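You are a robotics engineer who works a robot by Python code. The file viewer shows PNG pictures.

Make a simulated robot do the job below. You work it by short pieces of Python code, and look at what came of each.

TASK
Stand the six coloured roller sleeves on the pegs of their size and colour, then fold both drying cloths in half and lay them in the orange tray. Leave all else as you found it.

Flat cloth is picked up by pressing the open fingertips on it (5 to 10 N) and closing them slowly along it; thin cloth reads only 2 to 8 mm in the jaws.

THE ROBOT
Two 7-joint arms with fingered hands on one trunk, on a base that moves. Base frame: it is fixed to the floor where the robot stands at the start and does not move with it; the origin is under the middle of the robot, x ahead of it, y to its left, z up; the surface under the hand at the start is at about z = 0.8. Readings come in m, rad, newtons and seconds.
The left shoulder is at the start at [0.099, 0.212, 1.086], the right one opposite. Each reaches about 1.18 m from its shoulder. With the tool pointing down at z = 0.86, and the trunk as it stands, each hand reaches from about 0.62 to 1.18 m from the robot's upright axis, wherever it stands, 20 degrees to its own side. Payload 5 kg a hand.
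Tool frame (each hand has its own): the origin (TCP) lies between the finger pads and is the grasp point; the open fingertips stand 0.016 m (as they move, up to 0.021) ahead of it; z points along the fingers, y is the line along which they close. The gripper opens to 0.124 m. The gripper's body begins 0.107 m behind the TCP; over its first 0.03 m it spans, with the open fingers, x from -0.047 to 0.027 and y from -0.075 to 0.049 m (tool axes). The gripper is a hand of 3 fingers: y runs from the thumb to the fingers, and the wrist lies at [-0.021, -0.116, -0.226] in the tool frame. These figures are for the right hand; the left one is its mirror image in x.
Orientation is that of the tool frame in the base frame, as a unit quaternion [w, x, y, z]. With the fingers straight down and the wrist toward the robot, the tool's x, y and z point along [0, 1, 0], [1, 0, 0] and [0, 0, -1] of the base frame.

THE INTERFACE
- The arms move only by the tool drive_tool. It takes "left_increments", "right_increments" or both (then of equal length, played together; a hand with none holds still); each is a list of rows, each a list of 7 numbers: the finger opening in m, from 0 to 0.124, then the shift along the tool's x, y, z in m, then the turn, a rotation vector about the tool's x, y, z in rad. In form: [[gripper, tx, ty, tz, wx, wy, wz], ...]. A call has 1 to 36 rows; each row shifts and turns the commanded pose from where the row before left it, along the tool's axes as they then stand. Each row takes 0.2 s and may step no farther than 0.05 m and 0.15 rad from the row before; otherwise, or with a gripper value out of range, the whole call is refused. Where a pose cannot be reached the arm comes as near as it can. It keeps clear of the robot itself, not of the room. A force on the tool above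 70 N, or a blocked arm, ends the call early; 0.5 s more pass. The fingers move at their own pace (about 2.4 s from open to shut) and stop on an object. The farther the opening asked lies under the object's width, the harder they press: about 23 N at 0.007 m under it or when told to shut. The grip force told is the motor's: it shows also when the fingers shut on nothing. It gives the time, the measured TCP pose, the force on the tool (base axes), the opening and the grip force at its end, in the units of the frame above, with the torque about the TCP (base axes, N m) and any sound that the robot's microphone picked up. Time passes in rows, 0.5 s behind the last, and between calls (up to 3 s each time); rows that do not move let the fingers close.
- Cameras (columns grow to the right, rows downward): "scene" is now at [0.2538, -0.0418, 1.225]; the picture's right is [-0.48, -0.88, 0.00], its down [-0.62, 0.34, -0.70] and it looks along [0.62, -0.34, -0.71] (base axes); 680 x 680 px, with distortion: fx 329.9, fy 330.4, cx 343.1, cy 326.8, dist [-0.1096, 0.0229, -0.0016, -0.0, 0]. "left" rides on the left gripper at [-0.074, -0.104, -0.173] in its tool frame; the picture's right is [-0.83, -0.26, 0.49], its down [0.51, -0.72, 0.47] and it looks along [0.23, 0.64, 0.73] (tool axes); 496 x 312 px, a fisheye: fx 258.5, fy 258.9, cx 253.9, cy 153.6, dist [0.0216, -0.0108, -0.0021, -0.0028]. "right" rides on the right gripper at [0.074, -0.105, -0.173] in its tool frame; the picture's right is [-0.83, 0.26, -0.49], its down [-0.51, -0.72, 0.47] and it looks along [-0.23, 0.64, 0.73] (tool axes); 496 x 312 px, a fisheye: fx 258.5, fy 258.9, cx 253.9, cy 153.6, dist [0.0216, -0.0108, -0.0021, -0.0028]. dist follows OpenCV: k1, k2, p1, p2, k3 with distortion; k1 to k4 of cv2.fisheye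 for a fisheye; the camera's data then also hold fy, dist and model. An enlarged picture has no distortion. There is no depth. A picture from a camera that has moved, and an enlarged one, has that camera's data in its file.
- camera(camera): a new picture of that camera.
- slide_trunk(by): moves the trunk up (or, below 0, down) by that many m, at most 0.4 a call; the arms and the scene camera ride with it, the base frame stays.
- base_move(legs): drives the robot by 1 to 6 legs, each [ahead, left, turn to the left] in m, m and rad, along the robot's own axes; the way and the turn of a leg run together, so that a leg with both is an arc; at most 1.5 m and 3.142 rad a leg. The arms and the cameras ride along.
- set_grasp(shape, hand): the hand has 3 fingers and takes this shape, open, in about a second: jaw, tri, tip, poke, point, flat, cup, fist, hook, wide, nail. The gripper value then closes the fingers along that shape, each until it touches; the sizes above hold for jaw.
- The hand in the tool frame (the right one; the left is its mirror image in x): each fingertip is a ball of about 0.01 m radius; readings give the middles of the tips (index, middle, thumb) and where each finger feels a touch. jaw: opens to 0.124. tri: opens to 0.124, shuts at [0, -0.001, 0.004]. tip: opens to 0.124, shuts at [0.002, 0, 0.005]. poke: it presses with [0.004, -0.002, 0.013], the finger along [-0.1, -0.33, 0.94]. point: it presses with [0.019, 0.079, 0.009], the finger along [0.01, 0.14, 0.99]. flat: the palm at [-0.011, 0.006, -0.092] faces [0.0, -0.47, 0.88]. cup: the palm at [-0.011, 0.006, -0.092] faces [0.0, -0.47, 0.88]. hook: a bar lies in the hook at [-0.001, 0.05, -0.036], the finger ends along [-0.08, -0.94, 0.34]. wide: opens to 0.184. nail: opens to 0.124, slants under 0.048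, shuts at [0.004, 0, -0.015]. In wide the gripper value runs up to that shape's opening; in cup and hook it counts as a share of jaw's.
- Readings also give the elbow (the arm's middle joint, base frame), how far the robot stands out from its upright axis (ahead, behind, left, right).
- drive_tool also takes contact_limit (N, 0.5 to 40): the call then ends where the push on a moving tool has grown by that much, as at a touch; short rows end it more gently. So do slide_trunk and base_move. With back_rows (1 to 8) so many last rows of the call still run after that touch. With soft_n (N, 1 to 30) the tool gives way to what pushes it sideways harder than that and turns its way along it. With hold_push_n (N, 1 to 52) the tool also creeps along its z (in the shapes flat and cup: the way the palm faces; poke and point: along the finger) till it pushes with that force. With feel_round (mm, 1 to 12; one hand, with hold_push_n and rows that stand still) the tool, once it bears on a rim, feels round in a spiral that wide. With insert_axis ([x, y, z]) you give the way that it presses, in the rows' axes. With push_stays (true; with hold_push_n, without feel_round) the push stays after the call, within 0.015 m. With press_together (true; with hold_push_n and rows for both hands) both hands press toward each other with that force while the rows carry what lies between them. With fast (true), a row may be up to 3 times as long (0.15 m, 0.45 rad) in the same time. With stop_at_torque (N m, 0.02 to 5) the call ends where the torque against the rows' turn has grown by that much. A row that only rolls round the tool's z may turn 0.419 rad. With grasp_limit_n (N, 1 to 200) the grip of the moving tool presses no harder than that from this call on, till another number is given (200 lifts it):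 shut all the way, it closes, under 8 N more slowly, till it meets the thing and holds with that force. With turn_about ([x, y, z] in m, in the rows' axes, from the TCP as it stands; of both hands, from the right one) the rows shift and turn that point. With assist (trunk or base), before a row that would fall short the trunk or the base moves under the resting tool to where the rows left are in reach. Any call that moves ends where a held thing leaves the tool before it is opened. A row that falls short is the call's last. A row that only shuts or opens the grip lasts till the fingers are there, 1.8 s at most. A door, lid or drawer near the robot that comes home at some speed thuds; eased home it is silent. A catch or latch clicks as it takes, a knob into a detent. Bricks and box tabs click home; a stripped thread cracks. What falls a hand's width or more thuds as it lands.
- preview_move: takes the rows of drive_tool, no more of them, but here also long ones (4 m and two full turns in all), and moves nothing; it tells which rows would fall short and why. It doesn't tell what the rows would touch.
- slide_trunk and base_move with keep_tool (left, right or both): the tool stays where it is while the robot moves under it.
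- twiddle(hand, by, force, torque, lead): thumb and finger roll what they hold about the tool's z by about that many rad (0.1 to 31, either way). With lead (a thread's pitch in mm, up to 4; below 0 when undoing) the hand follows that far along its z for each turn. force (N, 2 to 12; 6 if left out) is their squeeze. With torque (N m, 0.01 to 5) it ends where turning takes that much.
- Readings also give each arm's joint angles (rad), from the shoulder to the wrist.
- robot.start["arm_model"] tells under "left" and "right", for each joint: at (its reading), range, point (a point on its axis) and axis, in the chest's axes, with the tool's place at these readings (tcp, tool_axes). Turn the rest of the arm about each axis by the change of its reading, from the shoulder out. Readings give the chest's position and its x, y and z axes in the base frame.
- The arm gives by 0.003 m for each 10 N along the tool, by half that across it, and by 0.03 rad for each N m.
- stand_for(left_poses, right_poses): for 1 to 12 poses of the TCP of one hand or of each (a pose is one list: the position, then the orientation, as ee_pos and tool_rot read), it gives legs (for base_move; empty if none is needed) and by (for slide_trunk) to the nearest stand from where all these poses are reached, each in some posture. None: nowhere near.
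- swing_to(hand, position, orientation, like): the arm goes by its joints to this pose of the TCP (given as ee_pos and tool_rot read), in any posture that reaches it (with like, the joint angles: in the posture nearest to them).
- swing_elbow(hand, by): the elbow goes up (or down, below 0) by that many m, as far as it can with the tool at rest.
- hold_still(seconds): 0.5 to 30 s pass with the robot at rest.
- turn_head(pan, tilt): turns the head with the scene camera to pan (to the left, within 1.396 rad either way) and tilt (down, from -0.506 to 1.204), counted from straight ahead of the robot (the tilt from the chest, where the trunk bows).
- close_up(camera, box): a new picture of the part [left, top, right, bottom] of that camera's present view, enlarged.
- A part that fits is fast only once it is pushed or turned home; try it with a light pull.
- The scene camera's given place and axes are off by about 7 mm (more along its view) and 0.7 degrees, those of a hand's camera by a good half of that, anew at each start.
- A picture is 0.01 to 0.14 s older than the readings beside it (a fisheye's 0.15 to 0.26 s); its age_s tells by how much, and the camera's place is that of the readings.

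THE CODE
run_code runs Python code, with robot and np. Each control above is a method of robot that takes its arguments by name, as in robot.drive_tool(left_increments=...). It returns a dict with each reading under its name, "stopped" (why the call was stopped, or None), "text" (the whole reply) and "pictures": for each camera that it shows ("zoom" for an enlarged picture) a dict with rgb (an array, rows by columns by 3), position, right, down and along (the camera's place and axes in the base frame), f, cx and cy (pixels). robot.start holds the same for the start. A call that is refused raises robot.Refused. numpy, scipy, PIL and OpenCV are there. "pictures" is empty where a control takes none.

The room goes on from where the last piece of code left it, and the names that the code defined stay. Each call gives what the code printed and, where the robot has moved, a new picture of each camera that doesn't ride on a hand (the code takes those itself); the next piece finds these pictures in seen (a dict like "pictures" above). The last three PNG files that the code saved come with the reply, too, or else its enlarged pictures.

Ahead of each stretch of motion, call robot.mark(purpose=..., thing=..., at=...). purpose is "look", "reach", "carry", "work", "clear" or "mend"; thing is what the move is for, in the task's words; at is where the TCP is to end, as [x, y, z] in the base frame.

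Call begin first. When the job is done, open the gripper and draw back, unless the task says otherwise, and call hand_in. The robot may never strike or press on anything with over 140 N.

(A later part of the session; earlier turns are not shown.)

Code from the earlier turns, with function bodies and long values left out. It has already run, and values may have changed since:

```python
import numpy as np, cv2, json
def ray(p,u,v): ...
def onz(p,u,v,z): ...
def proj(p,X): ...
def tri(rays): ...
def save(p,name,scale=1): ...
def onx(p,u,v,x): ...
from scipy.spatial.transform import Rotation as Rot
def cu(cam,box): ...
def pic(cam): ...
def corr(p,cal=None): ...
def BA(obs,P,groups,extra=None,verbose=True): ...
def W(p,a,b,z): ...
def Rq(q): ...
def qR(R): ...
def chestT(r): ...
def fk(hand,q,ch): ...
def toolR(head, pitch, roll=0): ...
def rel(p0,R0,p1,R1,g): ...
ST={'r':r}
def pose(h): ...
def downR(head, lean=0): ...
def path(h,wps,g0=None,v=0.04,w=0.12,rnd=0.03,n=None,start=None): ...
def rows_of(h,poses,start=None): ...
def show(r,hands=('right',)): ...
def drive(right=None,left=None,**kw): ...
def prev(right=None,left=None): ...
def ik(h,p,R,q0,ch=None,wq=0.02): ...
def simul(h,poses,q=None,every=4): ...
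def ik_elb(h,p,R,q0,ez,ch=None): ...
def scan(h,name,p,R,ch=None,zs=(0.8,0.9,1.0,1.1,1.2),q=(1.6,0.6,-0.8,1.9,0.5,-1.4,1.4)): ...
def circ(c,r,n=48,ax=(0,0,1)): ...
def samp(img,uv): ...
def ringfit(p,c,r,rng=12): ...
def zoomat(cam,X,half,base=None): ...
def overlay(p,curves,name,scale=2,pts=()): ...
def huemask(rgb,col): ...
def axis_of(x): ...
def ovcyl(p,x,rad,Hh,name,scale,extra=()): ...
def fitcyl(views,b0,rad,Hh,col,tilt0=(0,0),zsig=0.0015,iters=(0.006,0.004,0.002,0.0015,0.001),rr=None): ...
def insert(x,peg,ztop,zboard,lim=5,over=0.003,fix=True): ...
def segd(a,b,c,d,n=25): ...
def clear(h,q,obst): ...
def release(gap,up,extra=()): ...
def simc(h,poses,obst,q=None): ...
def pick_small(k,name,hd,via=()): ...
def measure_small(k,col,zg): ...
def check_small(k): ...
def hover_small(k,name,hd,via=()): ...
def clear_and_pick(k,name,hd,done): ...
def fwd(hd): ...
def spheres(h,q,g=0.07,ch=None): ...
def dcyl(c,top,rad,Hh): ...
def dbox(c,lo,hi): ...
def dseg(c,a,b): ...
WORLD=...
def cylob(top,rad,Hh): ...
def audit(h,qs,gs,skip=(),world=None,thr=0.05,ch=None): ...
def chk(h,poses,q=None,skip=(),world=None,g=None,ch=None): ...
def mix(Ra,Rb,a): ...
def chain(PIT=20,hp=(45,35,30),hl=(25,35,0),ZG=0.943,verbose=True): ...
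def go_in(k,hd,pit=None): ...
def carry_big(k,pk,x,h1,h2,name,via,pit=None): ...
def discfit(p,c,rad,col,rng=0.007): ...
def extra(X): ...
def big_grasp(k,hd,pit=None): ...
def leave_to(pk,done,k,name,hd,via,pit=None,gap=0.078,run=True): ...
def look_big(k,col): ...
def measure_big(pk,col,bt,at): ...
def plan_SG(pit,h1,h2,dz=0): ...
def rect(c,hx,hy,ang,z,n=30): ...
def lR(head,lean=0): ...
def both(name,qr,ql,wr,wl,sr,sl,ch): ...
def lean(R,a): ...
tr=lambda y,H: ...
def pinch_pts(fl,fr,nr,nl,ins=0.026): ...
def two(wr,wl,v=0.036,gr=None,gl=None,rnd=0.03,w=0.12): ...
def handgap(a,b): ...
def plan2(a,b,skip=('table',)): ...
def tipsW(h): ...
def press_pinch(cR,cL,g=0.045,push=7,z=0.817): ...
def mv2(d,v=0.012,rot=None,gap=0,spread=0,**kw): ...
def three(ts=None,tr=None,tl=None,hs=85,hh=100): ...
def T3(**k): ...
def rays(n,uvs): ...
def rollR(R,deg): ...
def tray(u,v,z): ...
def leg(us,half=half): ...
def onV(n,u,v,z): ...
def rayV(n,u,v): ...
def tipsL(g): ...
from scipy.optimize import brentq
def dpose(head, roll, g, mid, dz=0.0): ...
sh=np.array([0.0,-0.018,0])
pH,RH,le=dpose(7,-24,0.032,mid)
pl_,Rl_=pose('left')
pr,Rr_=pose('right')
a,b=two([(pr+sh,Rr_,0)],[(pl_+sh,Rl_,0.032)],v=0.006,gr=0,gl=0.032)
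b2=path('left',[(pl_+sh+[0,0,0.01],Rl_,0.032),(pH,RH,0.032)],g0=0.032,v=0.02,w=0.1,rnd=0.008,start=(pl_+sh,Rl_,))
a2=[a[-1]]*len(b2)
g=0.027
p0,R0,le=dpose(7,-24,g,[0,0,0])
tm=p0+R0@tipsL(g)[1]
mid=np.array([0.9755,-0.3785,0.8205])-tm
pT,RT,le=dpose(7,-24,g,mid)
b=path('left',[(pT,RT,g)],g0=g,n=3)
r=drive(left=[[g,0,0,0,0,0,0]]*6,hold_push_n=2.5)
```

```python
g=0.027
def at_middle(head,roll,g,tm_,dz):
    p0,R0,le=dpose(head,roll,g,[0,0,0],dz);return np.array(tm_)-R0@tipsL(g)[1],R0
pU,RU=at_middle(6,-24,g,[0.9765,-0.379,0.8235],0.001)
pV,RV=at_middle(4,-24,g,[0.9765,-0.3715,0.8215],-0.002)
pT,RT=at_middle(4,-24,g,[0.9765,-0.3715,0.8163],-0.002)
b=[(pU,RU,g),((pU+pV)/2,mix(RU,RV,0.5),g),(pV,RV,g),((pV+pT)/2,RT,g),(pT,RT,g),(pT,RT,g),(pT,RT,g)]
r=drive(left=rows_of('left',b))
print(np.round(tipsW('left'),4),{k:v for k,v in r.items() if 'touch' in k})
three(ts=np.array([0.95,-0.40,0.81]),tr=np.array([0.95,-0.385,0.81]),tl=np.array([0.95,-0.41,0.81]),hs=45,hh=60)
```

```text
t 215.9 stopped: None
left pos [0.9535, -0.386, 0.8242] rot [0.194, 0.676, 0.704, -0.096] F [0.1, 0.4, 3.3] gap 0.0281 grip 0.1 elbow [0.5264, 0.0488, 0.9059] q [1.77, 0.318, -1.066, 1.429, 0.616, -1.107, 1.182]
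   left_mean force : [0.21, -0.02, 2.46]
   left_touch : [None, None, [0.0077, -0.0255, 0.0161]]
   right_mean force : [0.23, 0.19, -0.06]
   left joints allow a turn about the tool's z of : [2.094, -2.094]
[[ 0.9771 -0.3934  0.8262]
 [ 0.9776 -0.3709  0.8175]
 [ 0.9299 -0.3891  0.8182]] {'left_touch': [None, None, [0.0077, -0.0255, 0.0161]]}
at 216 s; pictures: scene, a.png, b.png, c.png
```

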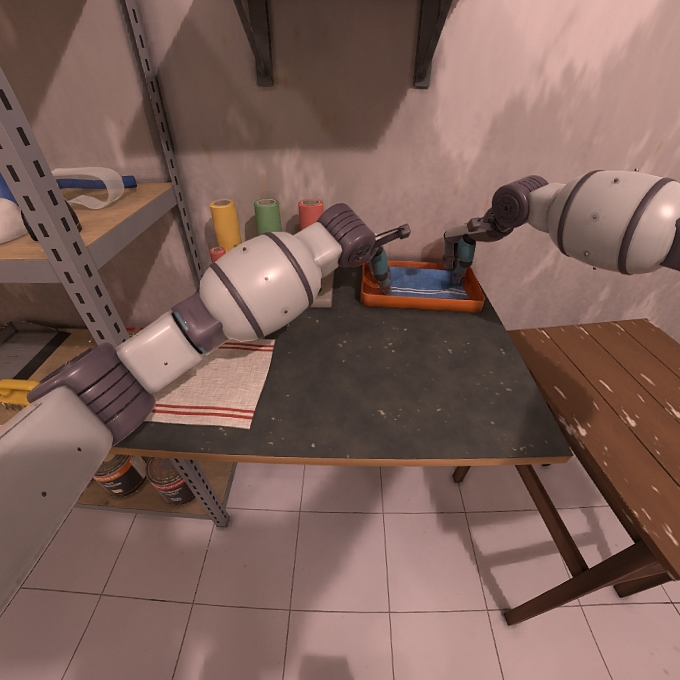

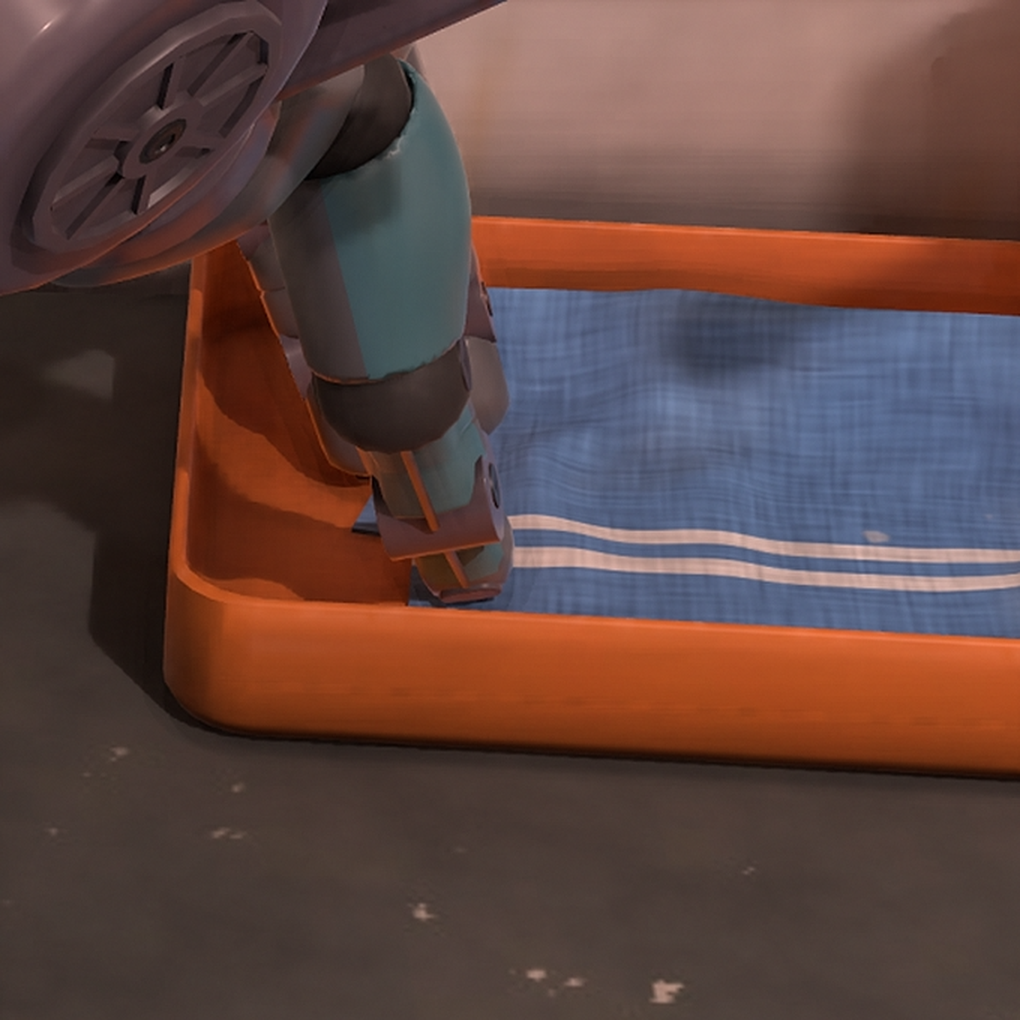

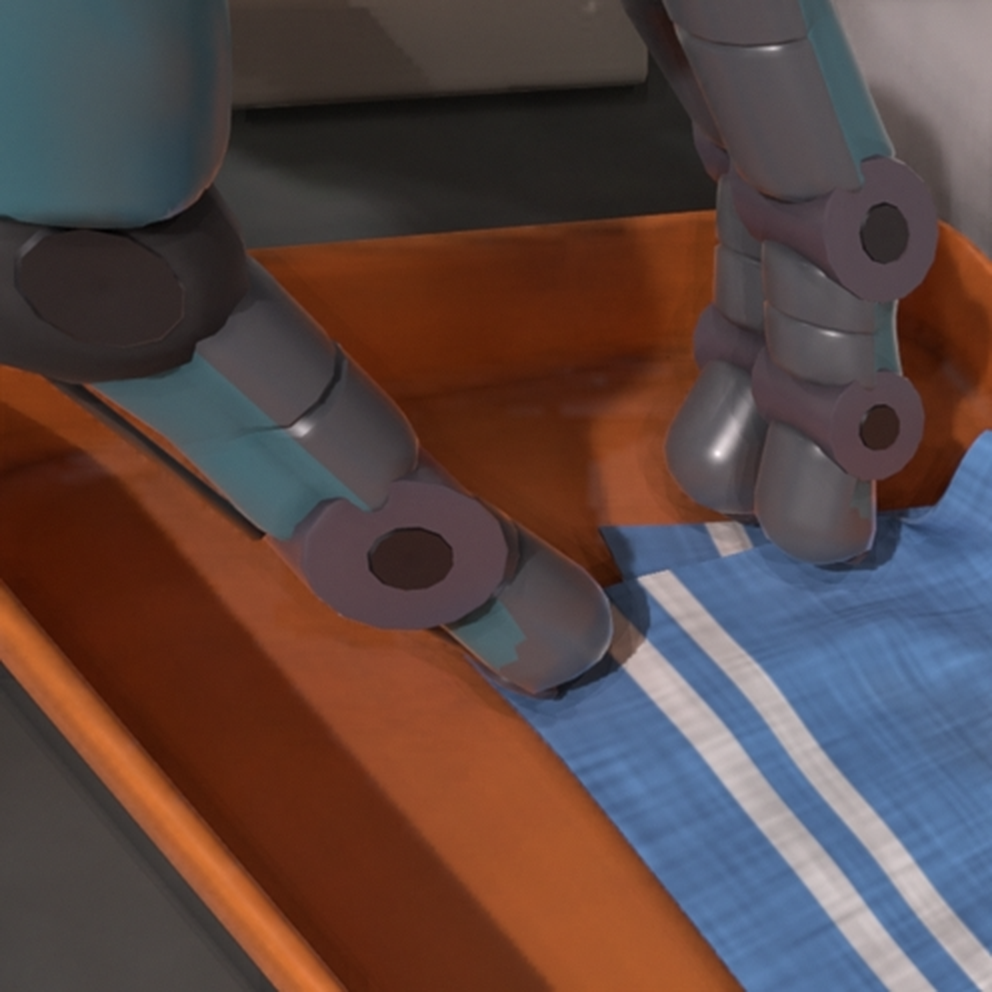

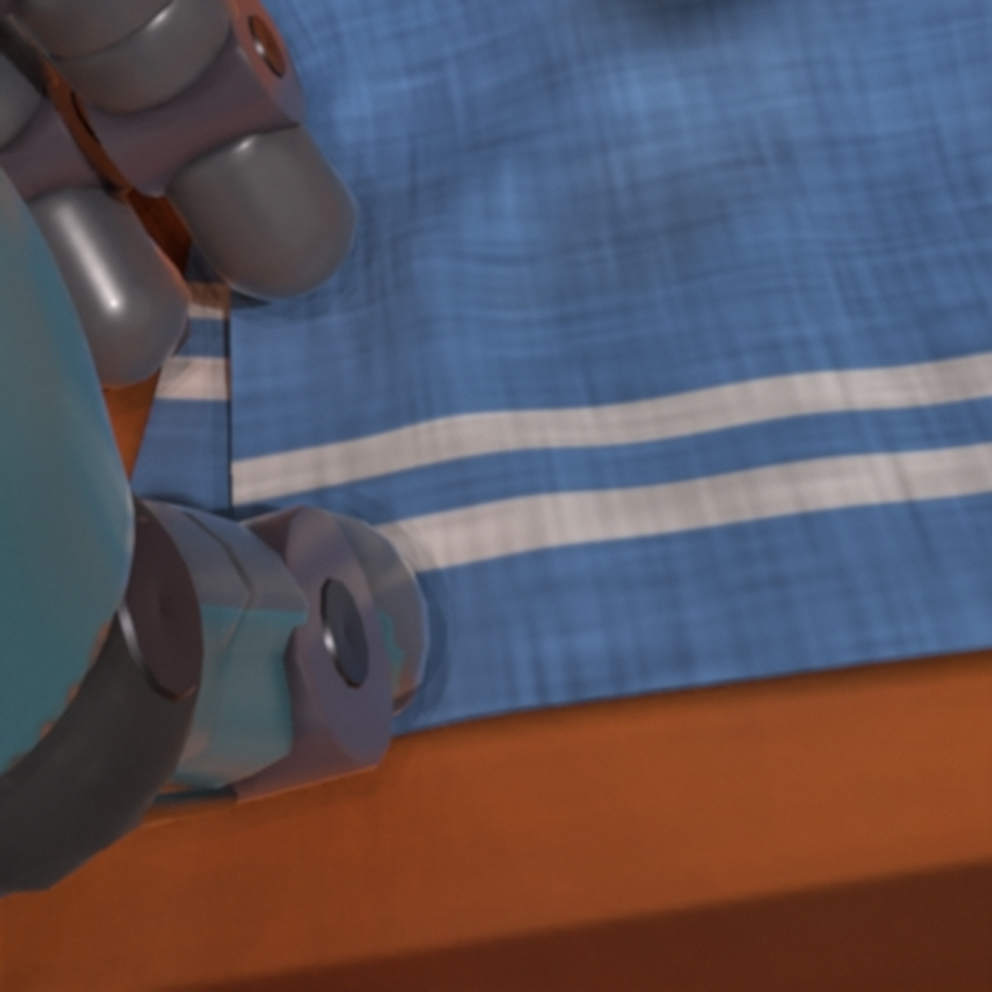

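```python
g=0.027
p,R=pose('left');th=tipsW('left')[2];tl=np.array(ST['r']['left_fingertips'])
R2=Rot.from_rotvec([0,0,np.radians(-2.5)]).as_matrix()@Rot.from_rotvec(np.radians(3.2)*np.array([-np.sin(np.radians(4)),np.cos(np.radians(4)),0])).as_matrix()@R
p2=th+[0,0,-0.0003]-R2@tl[2];print(np.round([p2+R2@t for t in tl],4))
b=path('left',[(p2,R2,g)],g0=g,n=3);b+=[b[-1]]*2
r=drive(left=rows_of('left',b))
print(np.round(tipsW('left'),4),{k:v for k,v in r.items() if 'touch' in k})
three(ts=np.array([0.95,-0.40,0.81]),tr=np.array([0.95,-0.385,0.81]),tl=np.array([0.95,-0.41,0.81]),hs=45,hh=60)
```

```text
[[ 0.9772 -0.3954  0.8233]
 [ 0.9782 -0.373   0.8145]
 [ 0.9299 -0.3891  0.8179]]
t 219.5 stopped: None
left pos [0.9539, -0.386, 0.8244] rot [0.175, 0.688, 0.695, -0.114] F [0.5, 1.6, 7.0] gap 0.027 grip 0.0 elbow [0.529, 0.0432, 0.914] q [1.785, 0.307, -1.061, 1.388, 0.698, -1.112, 1.11]
   left_mean force : [0.57, 1.49, 6.41]
   left_touch : [None, [0.021, 0.0183, 0.0141], None]
   right_mean force : [-0.08, -0.38, 0.19]
   left joints allow a turn about the tool's z of : [1.92, -1.92]
[[ 0.9772 -0.3943  0.8253]
 [ 0.9758 -0.3735  0.8153]
 [ 0.93   -0.3882  0.8195]] {'left_touch': [None, [0.021, 0.0183, 0.0141], None]}
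at 220 s; pictures: scene, a.png, b.png, c.png
```

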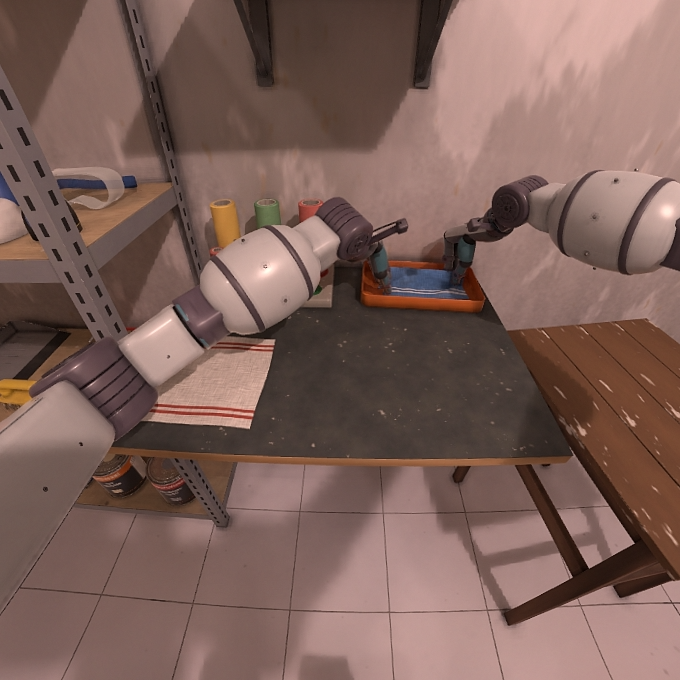

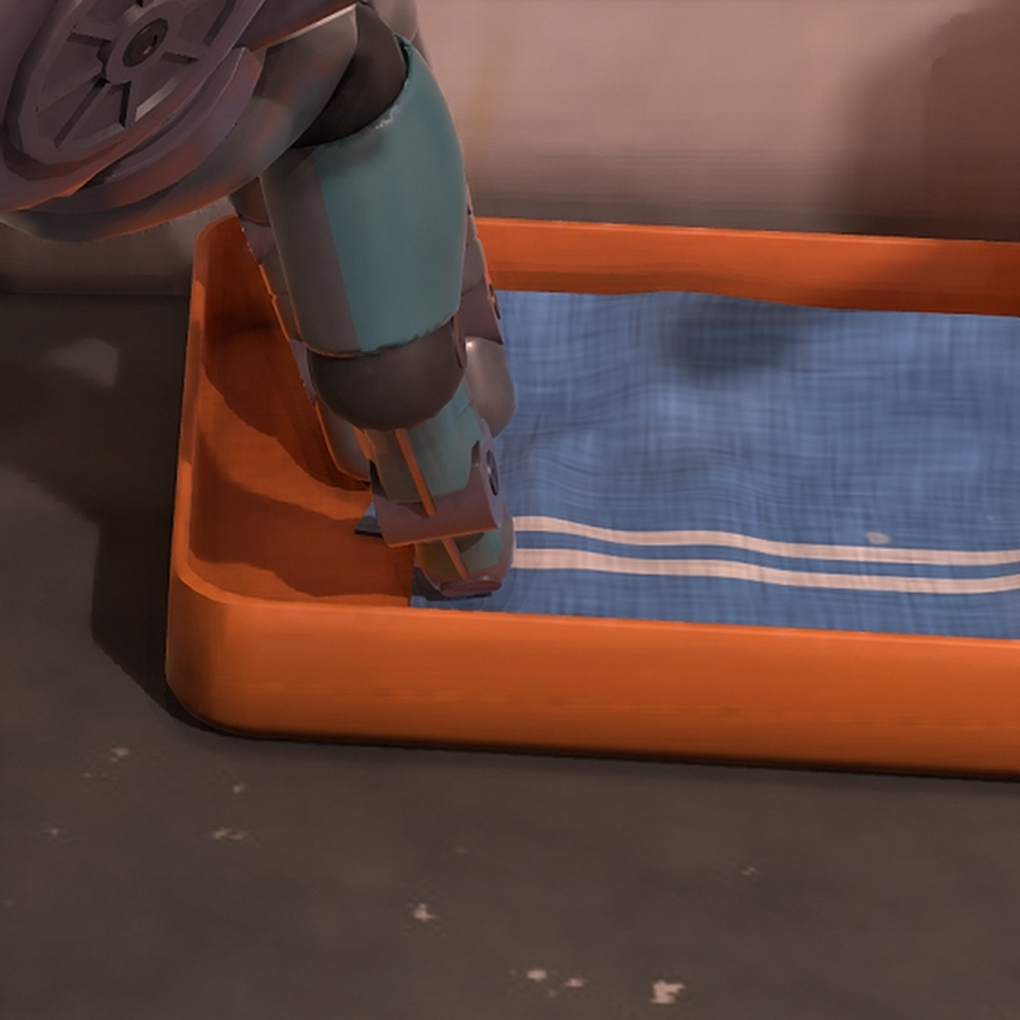

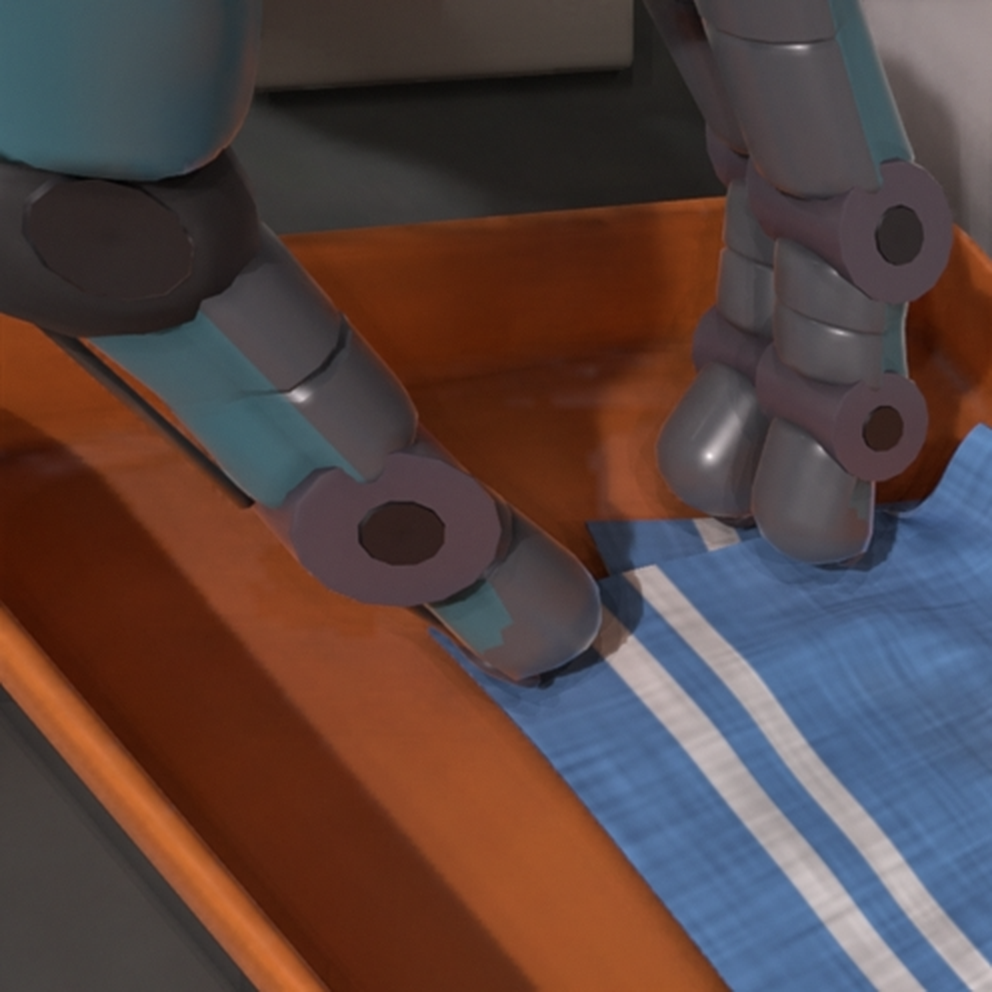

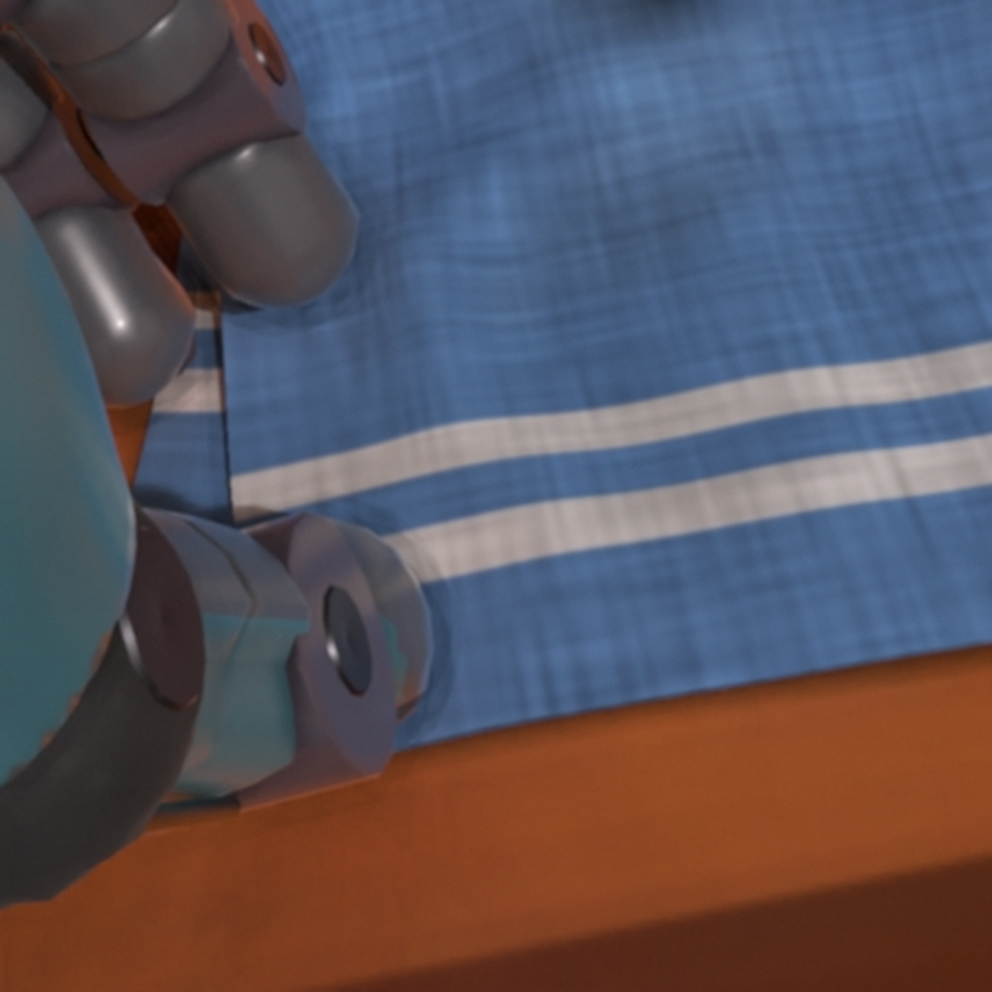

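```python
p,R=pose('left');tm=tipsW('left')[1];print('touch',p+R@np.array(ST['r']['left_touch'][1]))
off=np.array(ST['r']['left_fingertips'])[1]-tipsL(0.027)[1];print(off)
tm0=p+R@tipsL(0.027)[1];print(tm0,(R@(tipsL(0.027)[1]-tipsL(0.027)[2])))
hd=np.degrees(np.arctan2(R[1,1],R[0,1]));print(hd)
b=[]
for g in (0.027,0.027,0.023,0.019,0.015):
    pp,RR=at_middle(hd,-24,g,tm0+[0,0,0.0003],-0.0020);b.append((pp,RR,g));print(np.round([pp+RR@t for t in tipsL(g)],4)[2])
b.append(b[-1])
robot.mark(purpose="work",thing="blue drying cloth",at=np.round(pp,3).tolist())
r=drive(left=rows_of('left',b))
print(np.round(tipsW('left'),4),{k:v for k,v in r.items() if 'touch' in k})
three(ts=np.array([0.95,-0.40,0.81]),tr=np.array([0.96,-0.39,0.81]),tl=np.array([0.95,-0.41,0.81]),hs=45,hh=60)
```

```text
touch [ 0.9735 -0.3719  0.8046]
[-0.0008 -0.0022 -0.0002]
[ 0.978  -0.3728  0.815 ] [ 0.0477  0.015  -0.0039]
1.5702916447358473
[ 0.9302 -0.3877  0.8173]
[ 0.9302 -0.3877  0.8173]
[ 0.9341 -0.3876  0.8173]
[ 0.9381 -0.3875  0.8173]
[ 0.942  -0.3874  0.8173]
t 221.3 stopped: stopped in row 6 (left hand): the held thing left the tool; the commanded pose is now the measured one
left pos [0.9563, -0.3864, 0.8236] rot [0.196, 0.693, 0.687, -0.098] F [0.8, -0.4, 1.6] gap 0.0113 grip 21.2 elbow [0.5287, 0.0484, 0.9041] q [1.765, 0.319, -1.059, 1.414, 0.644, -1.066, 1.124]
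   left_touch : [None, [0.0214, 0.0042, 0.0121], None]
   left joints allow a turn about the tool's z of : [2.094, -2.094]
   stopped in row 6 (left hand) : the held thing left the tool; the commanded pose is now the measured one
[[ 0.9665 -0.3953  0.8252]
 [ 0.9659 -0.3731  0.817 ]
 [ 0.9524 -0.3877  0.8244]] {'left_touch': [None, [0.0214, 0.0042, 0.0121], None]}
at 222 s; pictures: scene, a.png, b.png, c.png
```

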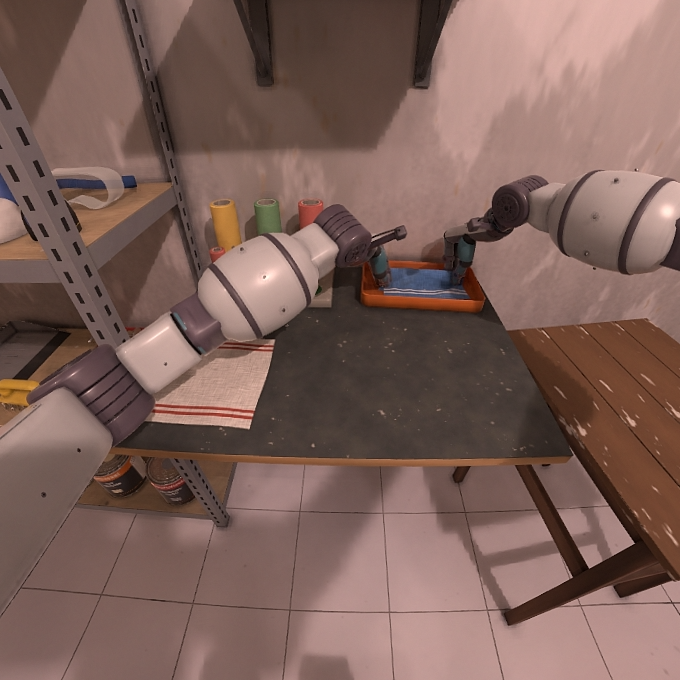

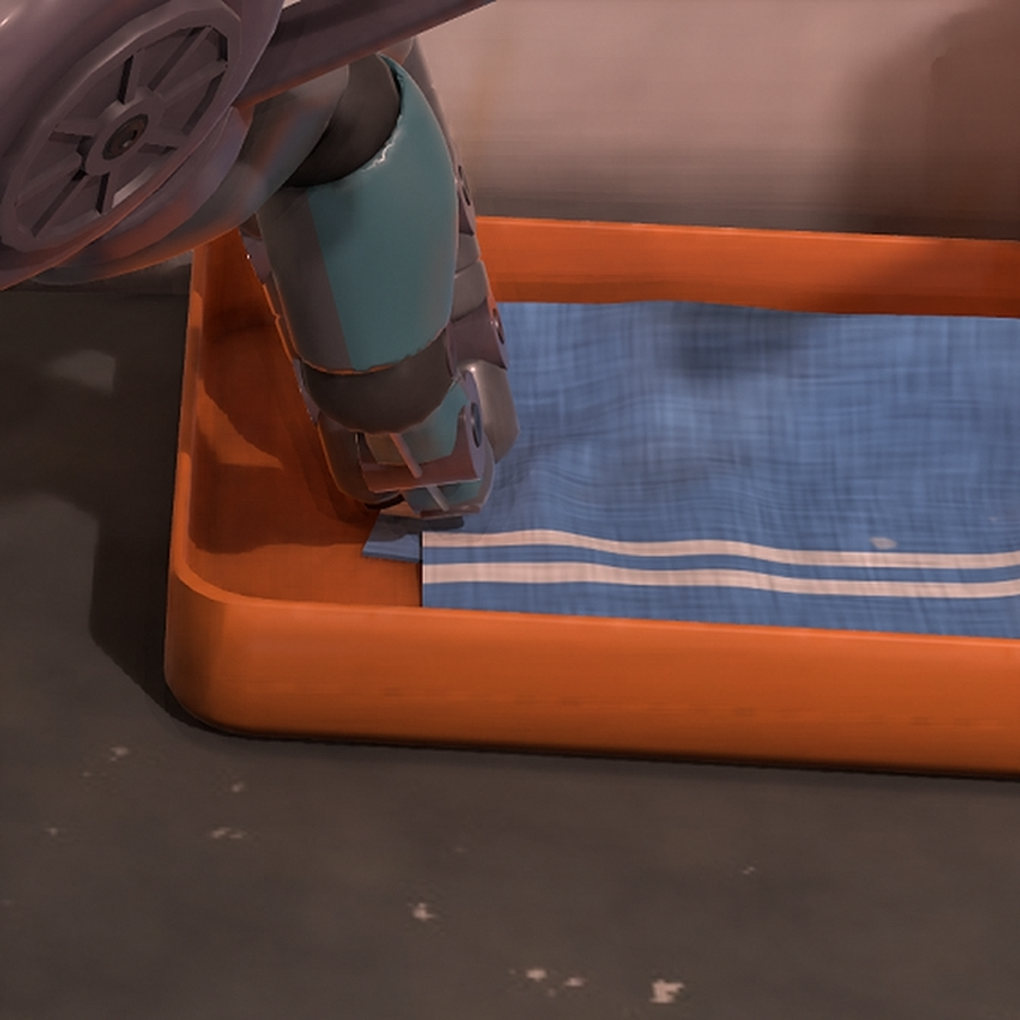

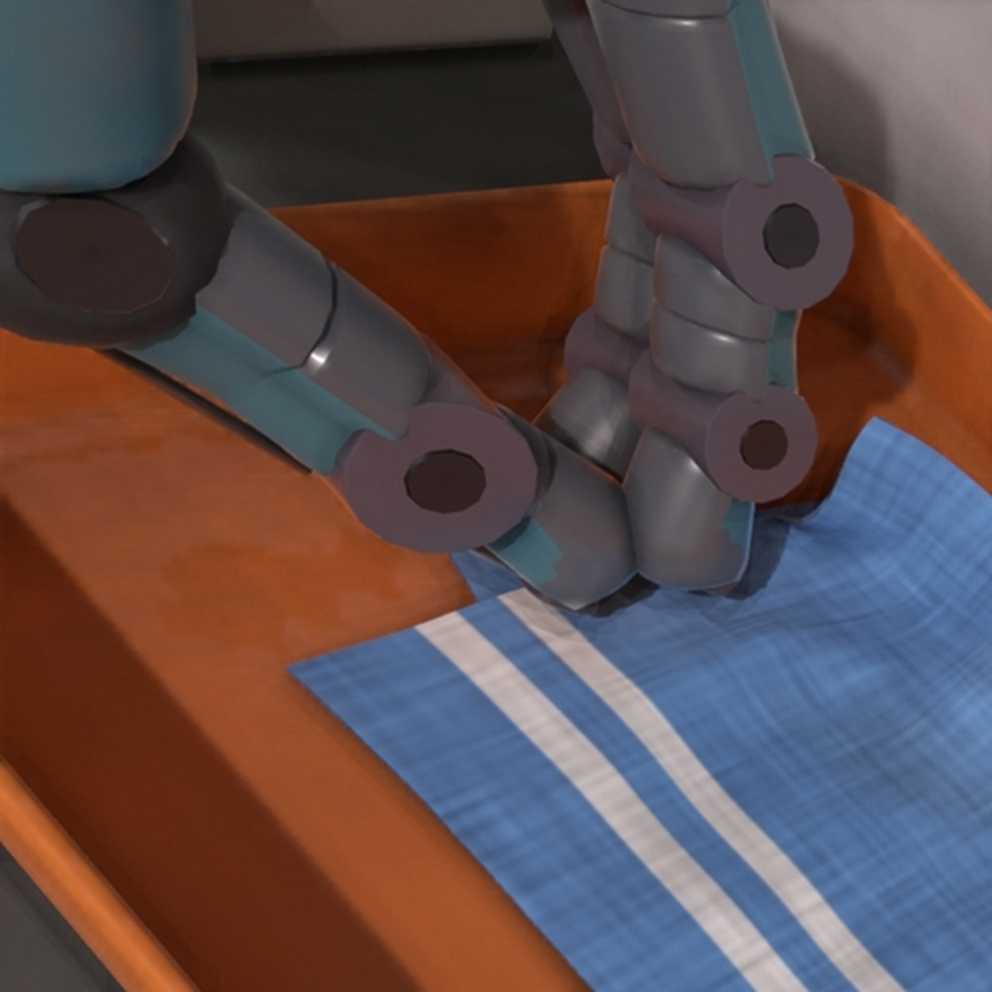

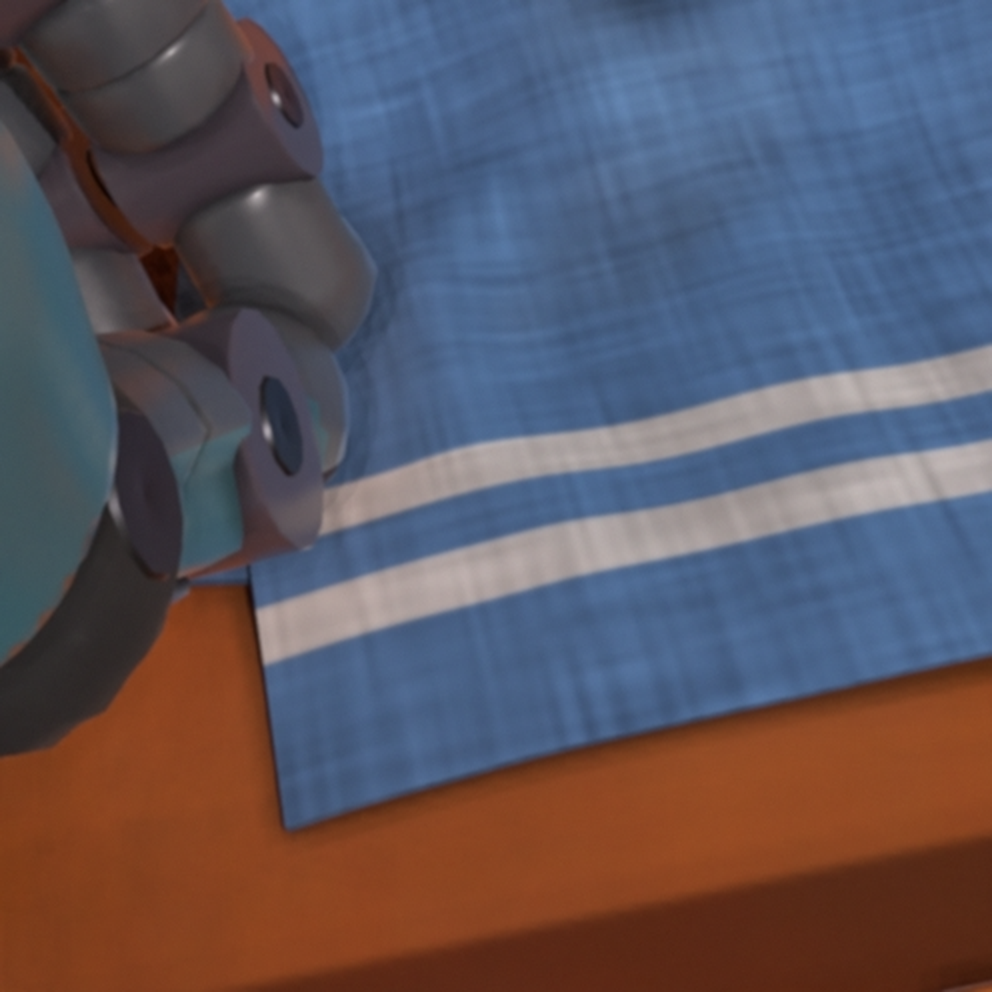

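```python
print('top corner',T3(r=(287,668),l=(285,829)))
print('bottom corner',onV('s',361,553,0.8025))
print('stripe pts top',T3(s=(422,563),r=(456,612),l=(257,608)),T3(s=(422,533),r=(527,588)))
print('loop end',[np.round(onV('r',875,416,z),3) for z in (0.815,0.825,0.83)])
print(ST['r']['left_fingertips'])
```

```text
top corner (array([ 0.9176, -0.3796,  0.8033]), array([1.1, 1.1]))
bottom corner [ 0.9482 -0.3686  0.8025]
stripe pts top (array([ 0.9411, -0.3815,  0.8045]), array([0.5, 1.3, 1.2])) (array([ 0.9511, -0.3823,  0.8052]), array([0.7, 0.7]))
loop end [array([ 1.022, -0.381,  0.815]), array([ 1.013, -0.389,  0.825]), array([ 1.009, -0.392,  0.83 ])]
[[-0.0084, 0.0101, 0.0035], [0.0152, 0.0089, 0.0018], [-0.0016, -0.0038, -0.0007]]
at 222 s; pictures: none, as the robot has not moved
```

```python
def at_thumb(head,g,tt,dz):
    t=tipsL(g);f=lambda le:(downR(head,le)@(t[0]-t[2]))[2]-dz
    le=brentq(f,-30,45);R=downR(head,le);return np.array(tt)-R@t[2],R
g=0.005
p,R=pose('left')
pT,RT=at_thumb(-21,g,[0.952,-0.3695,0.8215],0.001);print(np.round([pT+RT@t for t in tipsL(g)],4))
b=path('left',[(p+[0,0,0.008],R,g),(pT+[0,0,0.004],RT,g),(pT,RT,g)],g0=g,v=0.02,w=0.11,rnd=0.006)
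b[0]=(b[0][0],b[0][1],0)
print(len(b),[np.round(min((p_+R_@t)[2] for t in tipsL(g)),4) for p_,R_,g_ in b]);chk('left',b,skip=('table',))
robot.mark(purpose="mend",thing="blue drying cloth",at=np.round(pT,3).tolist())
r=drive(left=rows_of('left',b))
print(np.round(tipsW('left'),4),{k:v for k,v in r.items() if 'touch' in k})
three(ts=np.array([0.95,-0.40,0.81]),tr=np.array([0.96,-0.39,0.81]),tl=np.array([0.95,-0.39,0.81]),hs=45,hh=60)
```

```text
[[ 0.973  -0.3874  0.8225]
 [ 0.9816 -0.364   0.8221]
 [ 0.952  -0.3695  0.8215]]
8 [np.float64(0.818), np.float64(0.8223), np.float64(0.8232), np.float64(0.824), np.float64(0.8249), np.float64(0.8255), np.float64(0.8244), np.float64(0.8215)]
  near: {'on_pg': (0.049, 'palm', 0), 'wall': (0.049, 'mcp', 8)} | joint margin 0.67 j2 | max step 0.10 | q [ 1.92  0.27 -1.2   1.27  0.82 -1.14  0.61] elb [0.56 0.02 0.97]
t 223.8 stopped: None
left pos [0.9658, -0.3743, 0.8252] rot [0.039, 0.824, 0.564, 0.026] F [-0.4, -0.3, -1.0] gap 0.0053 grip 0.0 elbow [0.554, 0.023, 0.9665] q [1.923, 0.269, -1.197, 1.272, 0.819, -1.134, 0.606]
   left joints allow a turn about the tool's z of : [1.396, -1.92]
[[ 0.974  -0.3863  0.8211]
 [ 0.9835 -0.3647  0.8214]
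 [ 0.9547 -0.3693  0.8209]] {}
at 224 s; pictures: scene, a.png, b.png, c.png
```

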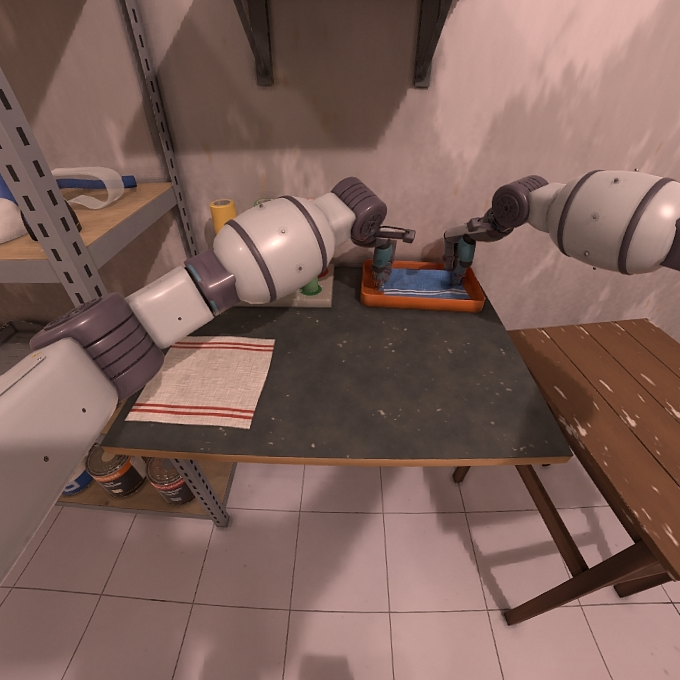

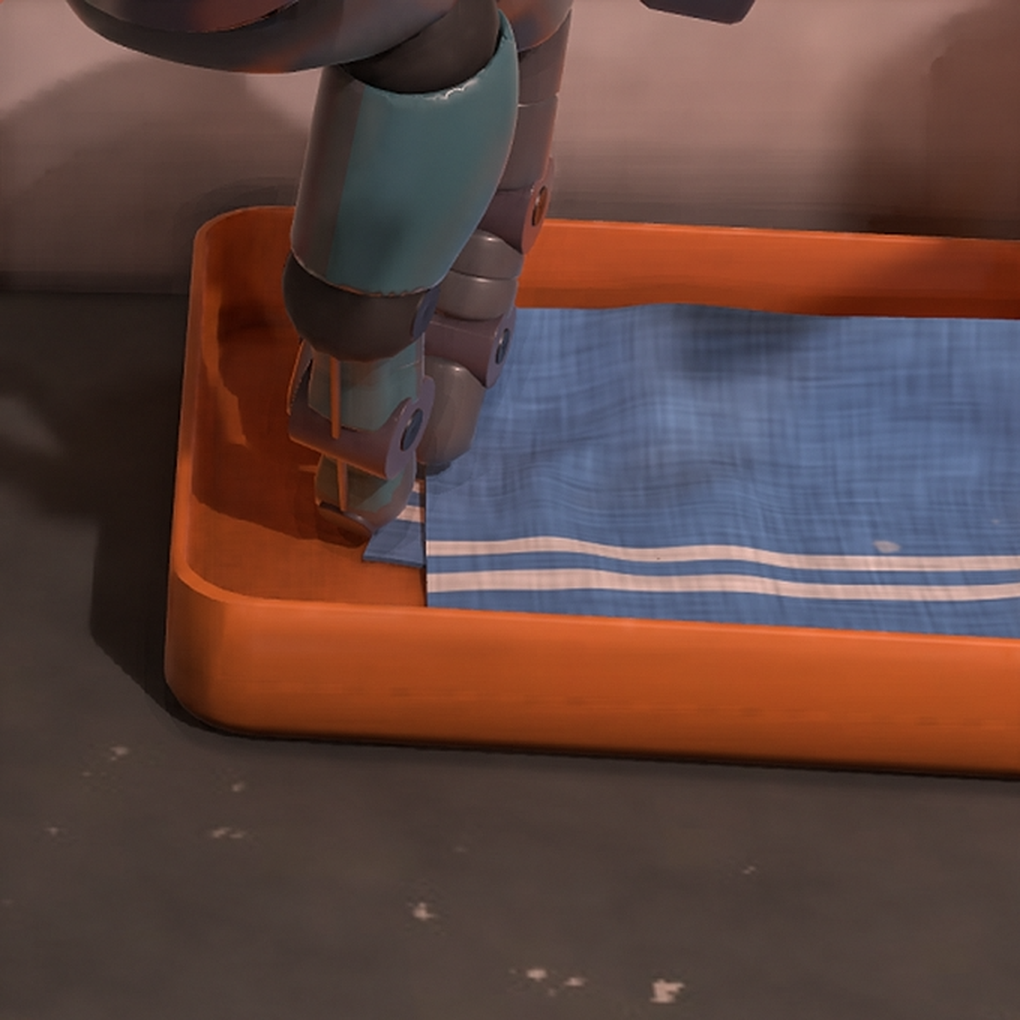

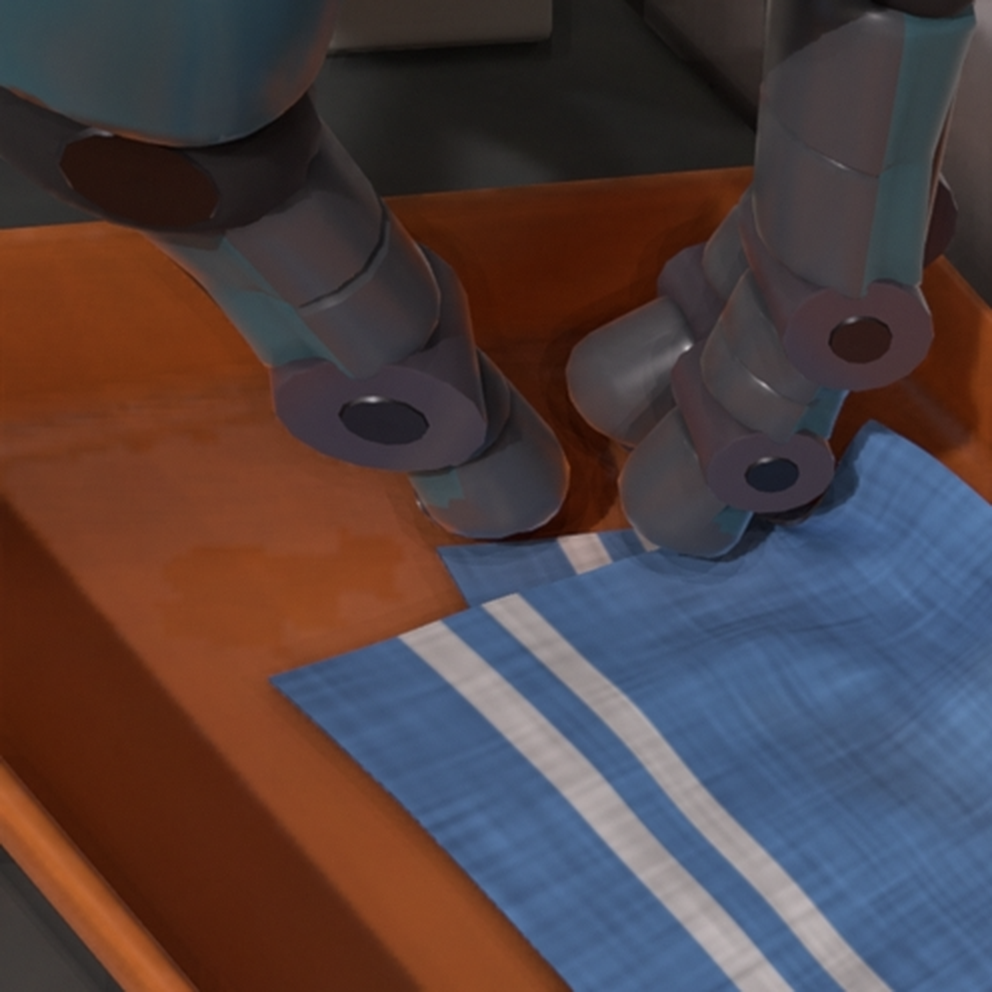

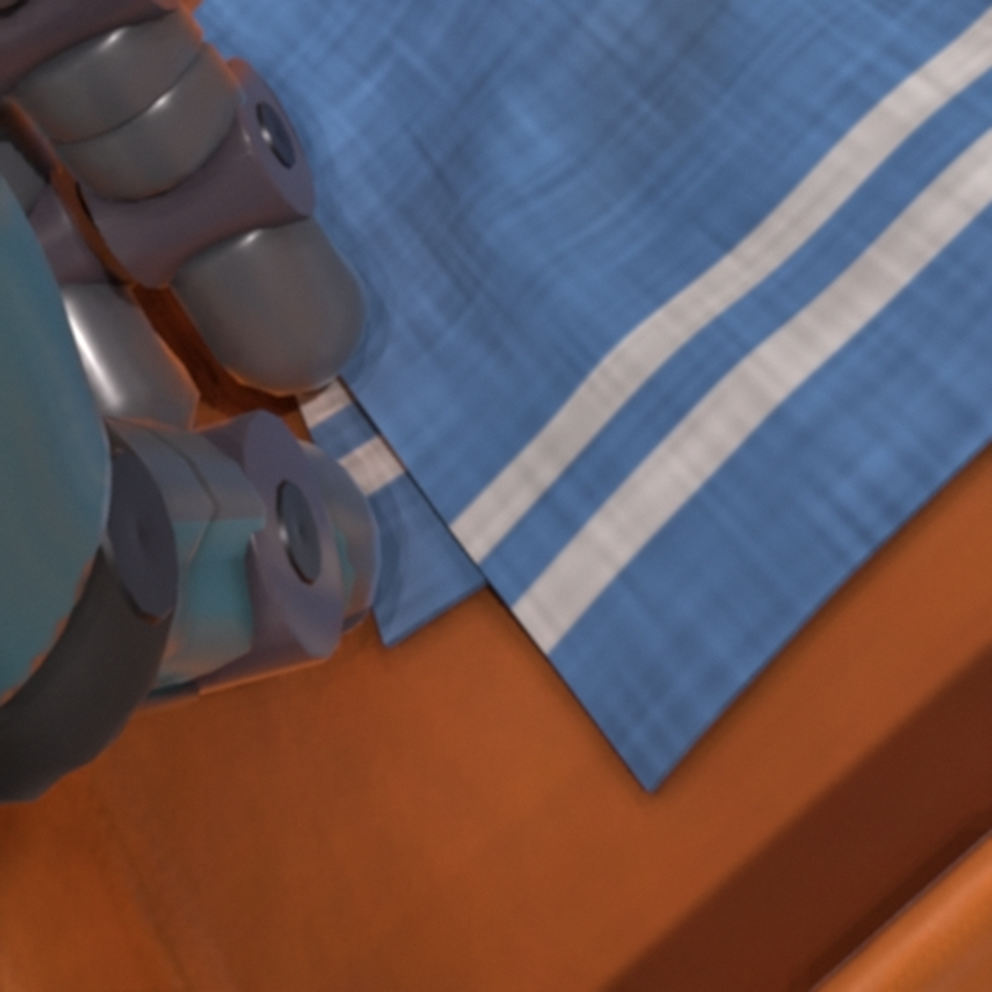

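```python
print('top corner',T3(r=(270,680),l=(651,793)))
print('bottom corner',T3(r=(438,547),l=(386,645),s=(363,560)))
print('bottom edge',T3(r=(558,537),l=(338,460)), [np.round(onV('l',u,v,0.8025),4) for u,v in[(302,402)]])
print('top edge',[np.round(onV('l',u,v,0.805),4) for u,v in[(487,582),(405,470),(342,380)]],[np.round(onV('r',u,v,0.805),4) for u,v in[(470,607),(578,573),(660,549)]])
print('thumb seen',T3(r=(505,475),l=(305,540),s=(366,490)),'index',T3(r=(682,492),l=(290,312)))
print(np.round(tipsW('left'),4))
```

```text
top corner (array([ 0.9144, -0.38  ,  0.8017]), array([0.3, 0.3]))
bottom corner (array([ 0.9467, -0.3688,  0.8019]), array([0.2, 0.4, 0.4]))
bottom edge (array([ 0.9596, -0.3796,  0.8114]), array([1.8, 1.8])) [array([ 0.9786, -0.3791,  0.8025])]
top edge [array([ 0.9416, -0.3818,  0.805 ]), array([ 0.9591, -0.3831,  0.805 ]), array([ 0.9745, -0.3846,  0.805 ])] [array([ 0.9416, -0.3827,  0.805 ]), array([ 0.9589, -0.3838,  0.805 ]), array([ 0.9732, -0.3851,  0.805 ])]
thumb seen (array([ 0.9569, -0.3699,  0.8134]), array([1.2, 1.1, 0.4])) index (array([ 0.9751, -0.3866,  0.8196]), array([0.1, 0.1]))
[[ 0.974  -0.3863  0.8211]
 [ 0.9835 -0.3647  0.8214]
 [ 0.9547 -0.3693  0.8209]]
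at 224 s; pictures: none, as the robot has not moved
```

```python
g=0.005
p,R=pose('left')
b=path('left',[(p+[-0.004,-0.0035,-0.001],R,g),(p+[-0.004,-0.0035,-0.0035],R,g)],g0=g,n=3,rnd=0.001)
r=drive(left=rows_of('left',b)+[[g,0,0,0,0,0,0]]*5,hold_push_n=3.5)
print(np.round(tipsW('left'),4),{k:v for k,v in r.items() if 'touch' in k})
three(ts=np.array([0.95,-0.40,0.81]),tr=np.array([0.96,-0.39,0.81]),tl=np.array([0.95,-0.39,0.81]),hs=45,hh=60)
```

```text
t 229.1 stopped: None
left pos [0.9616, -0.3781, 0.8239] rot [0.039, 0.824, 0.564, 0.026] F [1.4, 1.6, 4.6] gap 0.0055 grip 0.1 elbow [0.5585, 0.0236, 0.962] q [1.916, 0.269, -1.197, 1.283, 0.81, -1.138, 0.616]
   left_mean force : [0.05, 0.93, 4.82]
   left_touch : [None, None, [-0.0053, -0.0172, 0.0156]]
   right_mean force : [-0.15, -0.05, -0.23]
   left joints allow a turn about the tool's z of : [1.396, -1.92]
[[ 0.9698 -0.3901  0.8198]
 [ 0.9793 -0.3685  0.8201]
 [ 0.9505 -0.3731  0.8196]] {'left_touch': [None, None, [-0.0053, -0.0172, 0.0156]]}
at 229 s; pictures: scene, a.png, b.png, c.png
```

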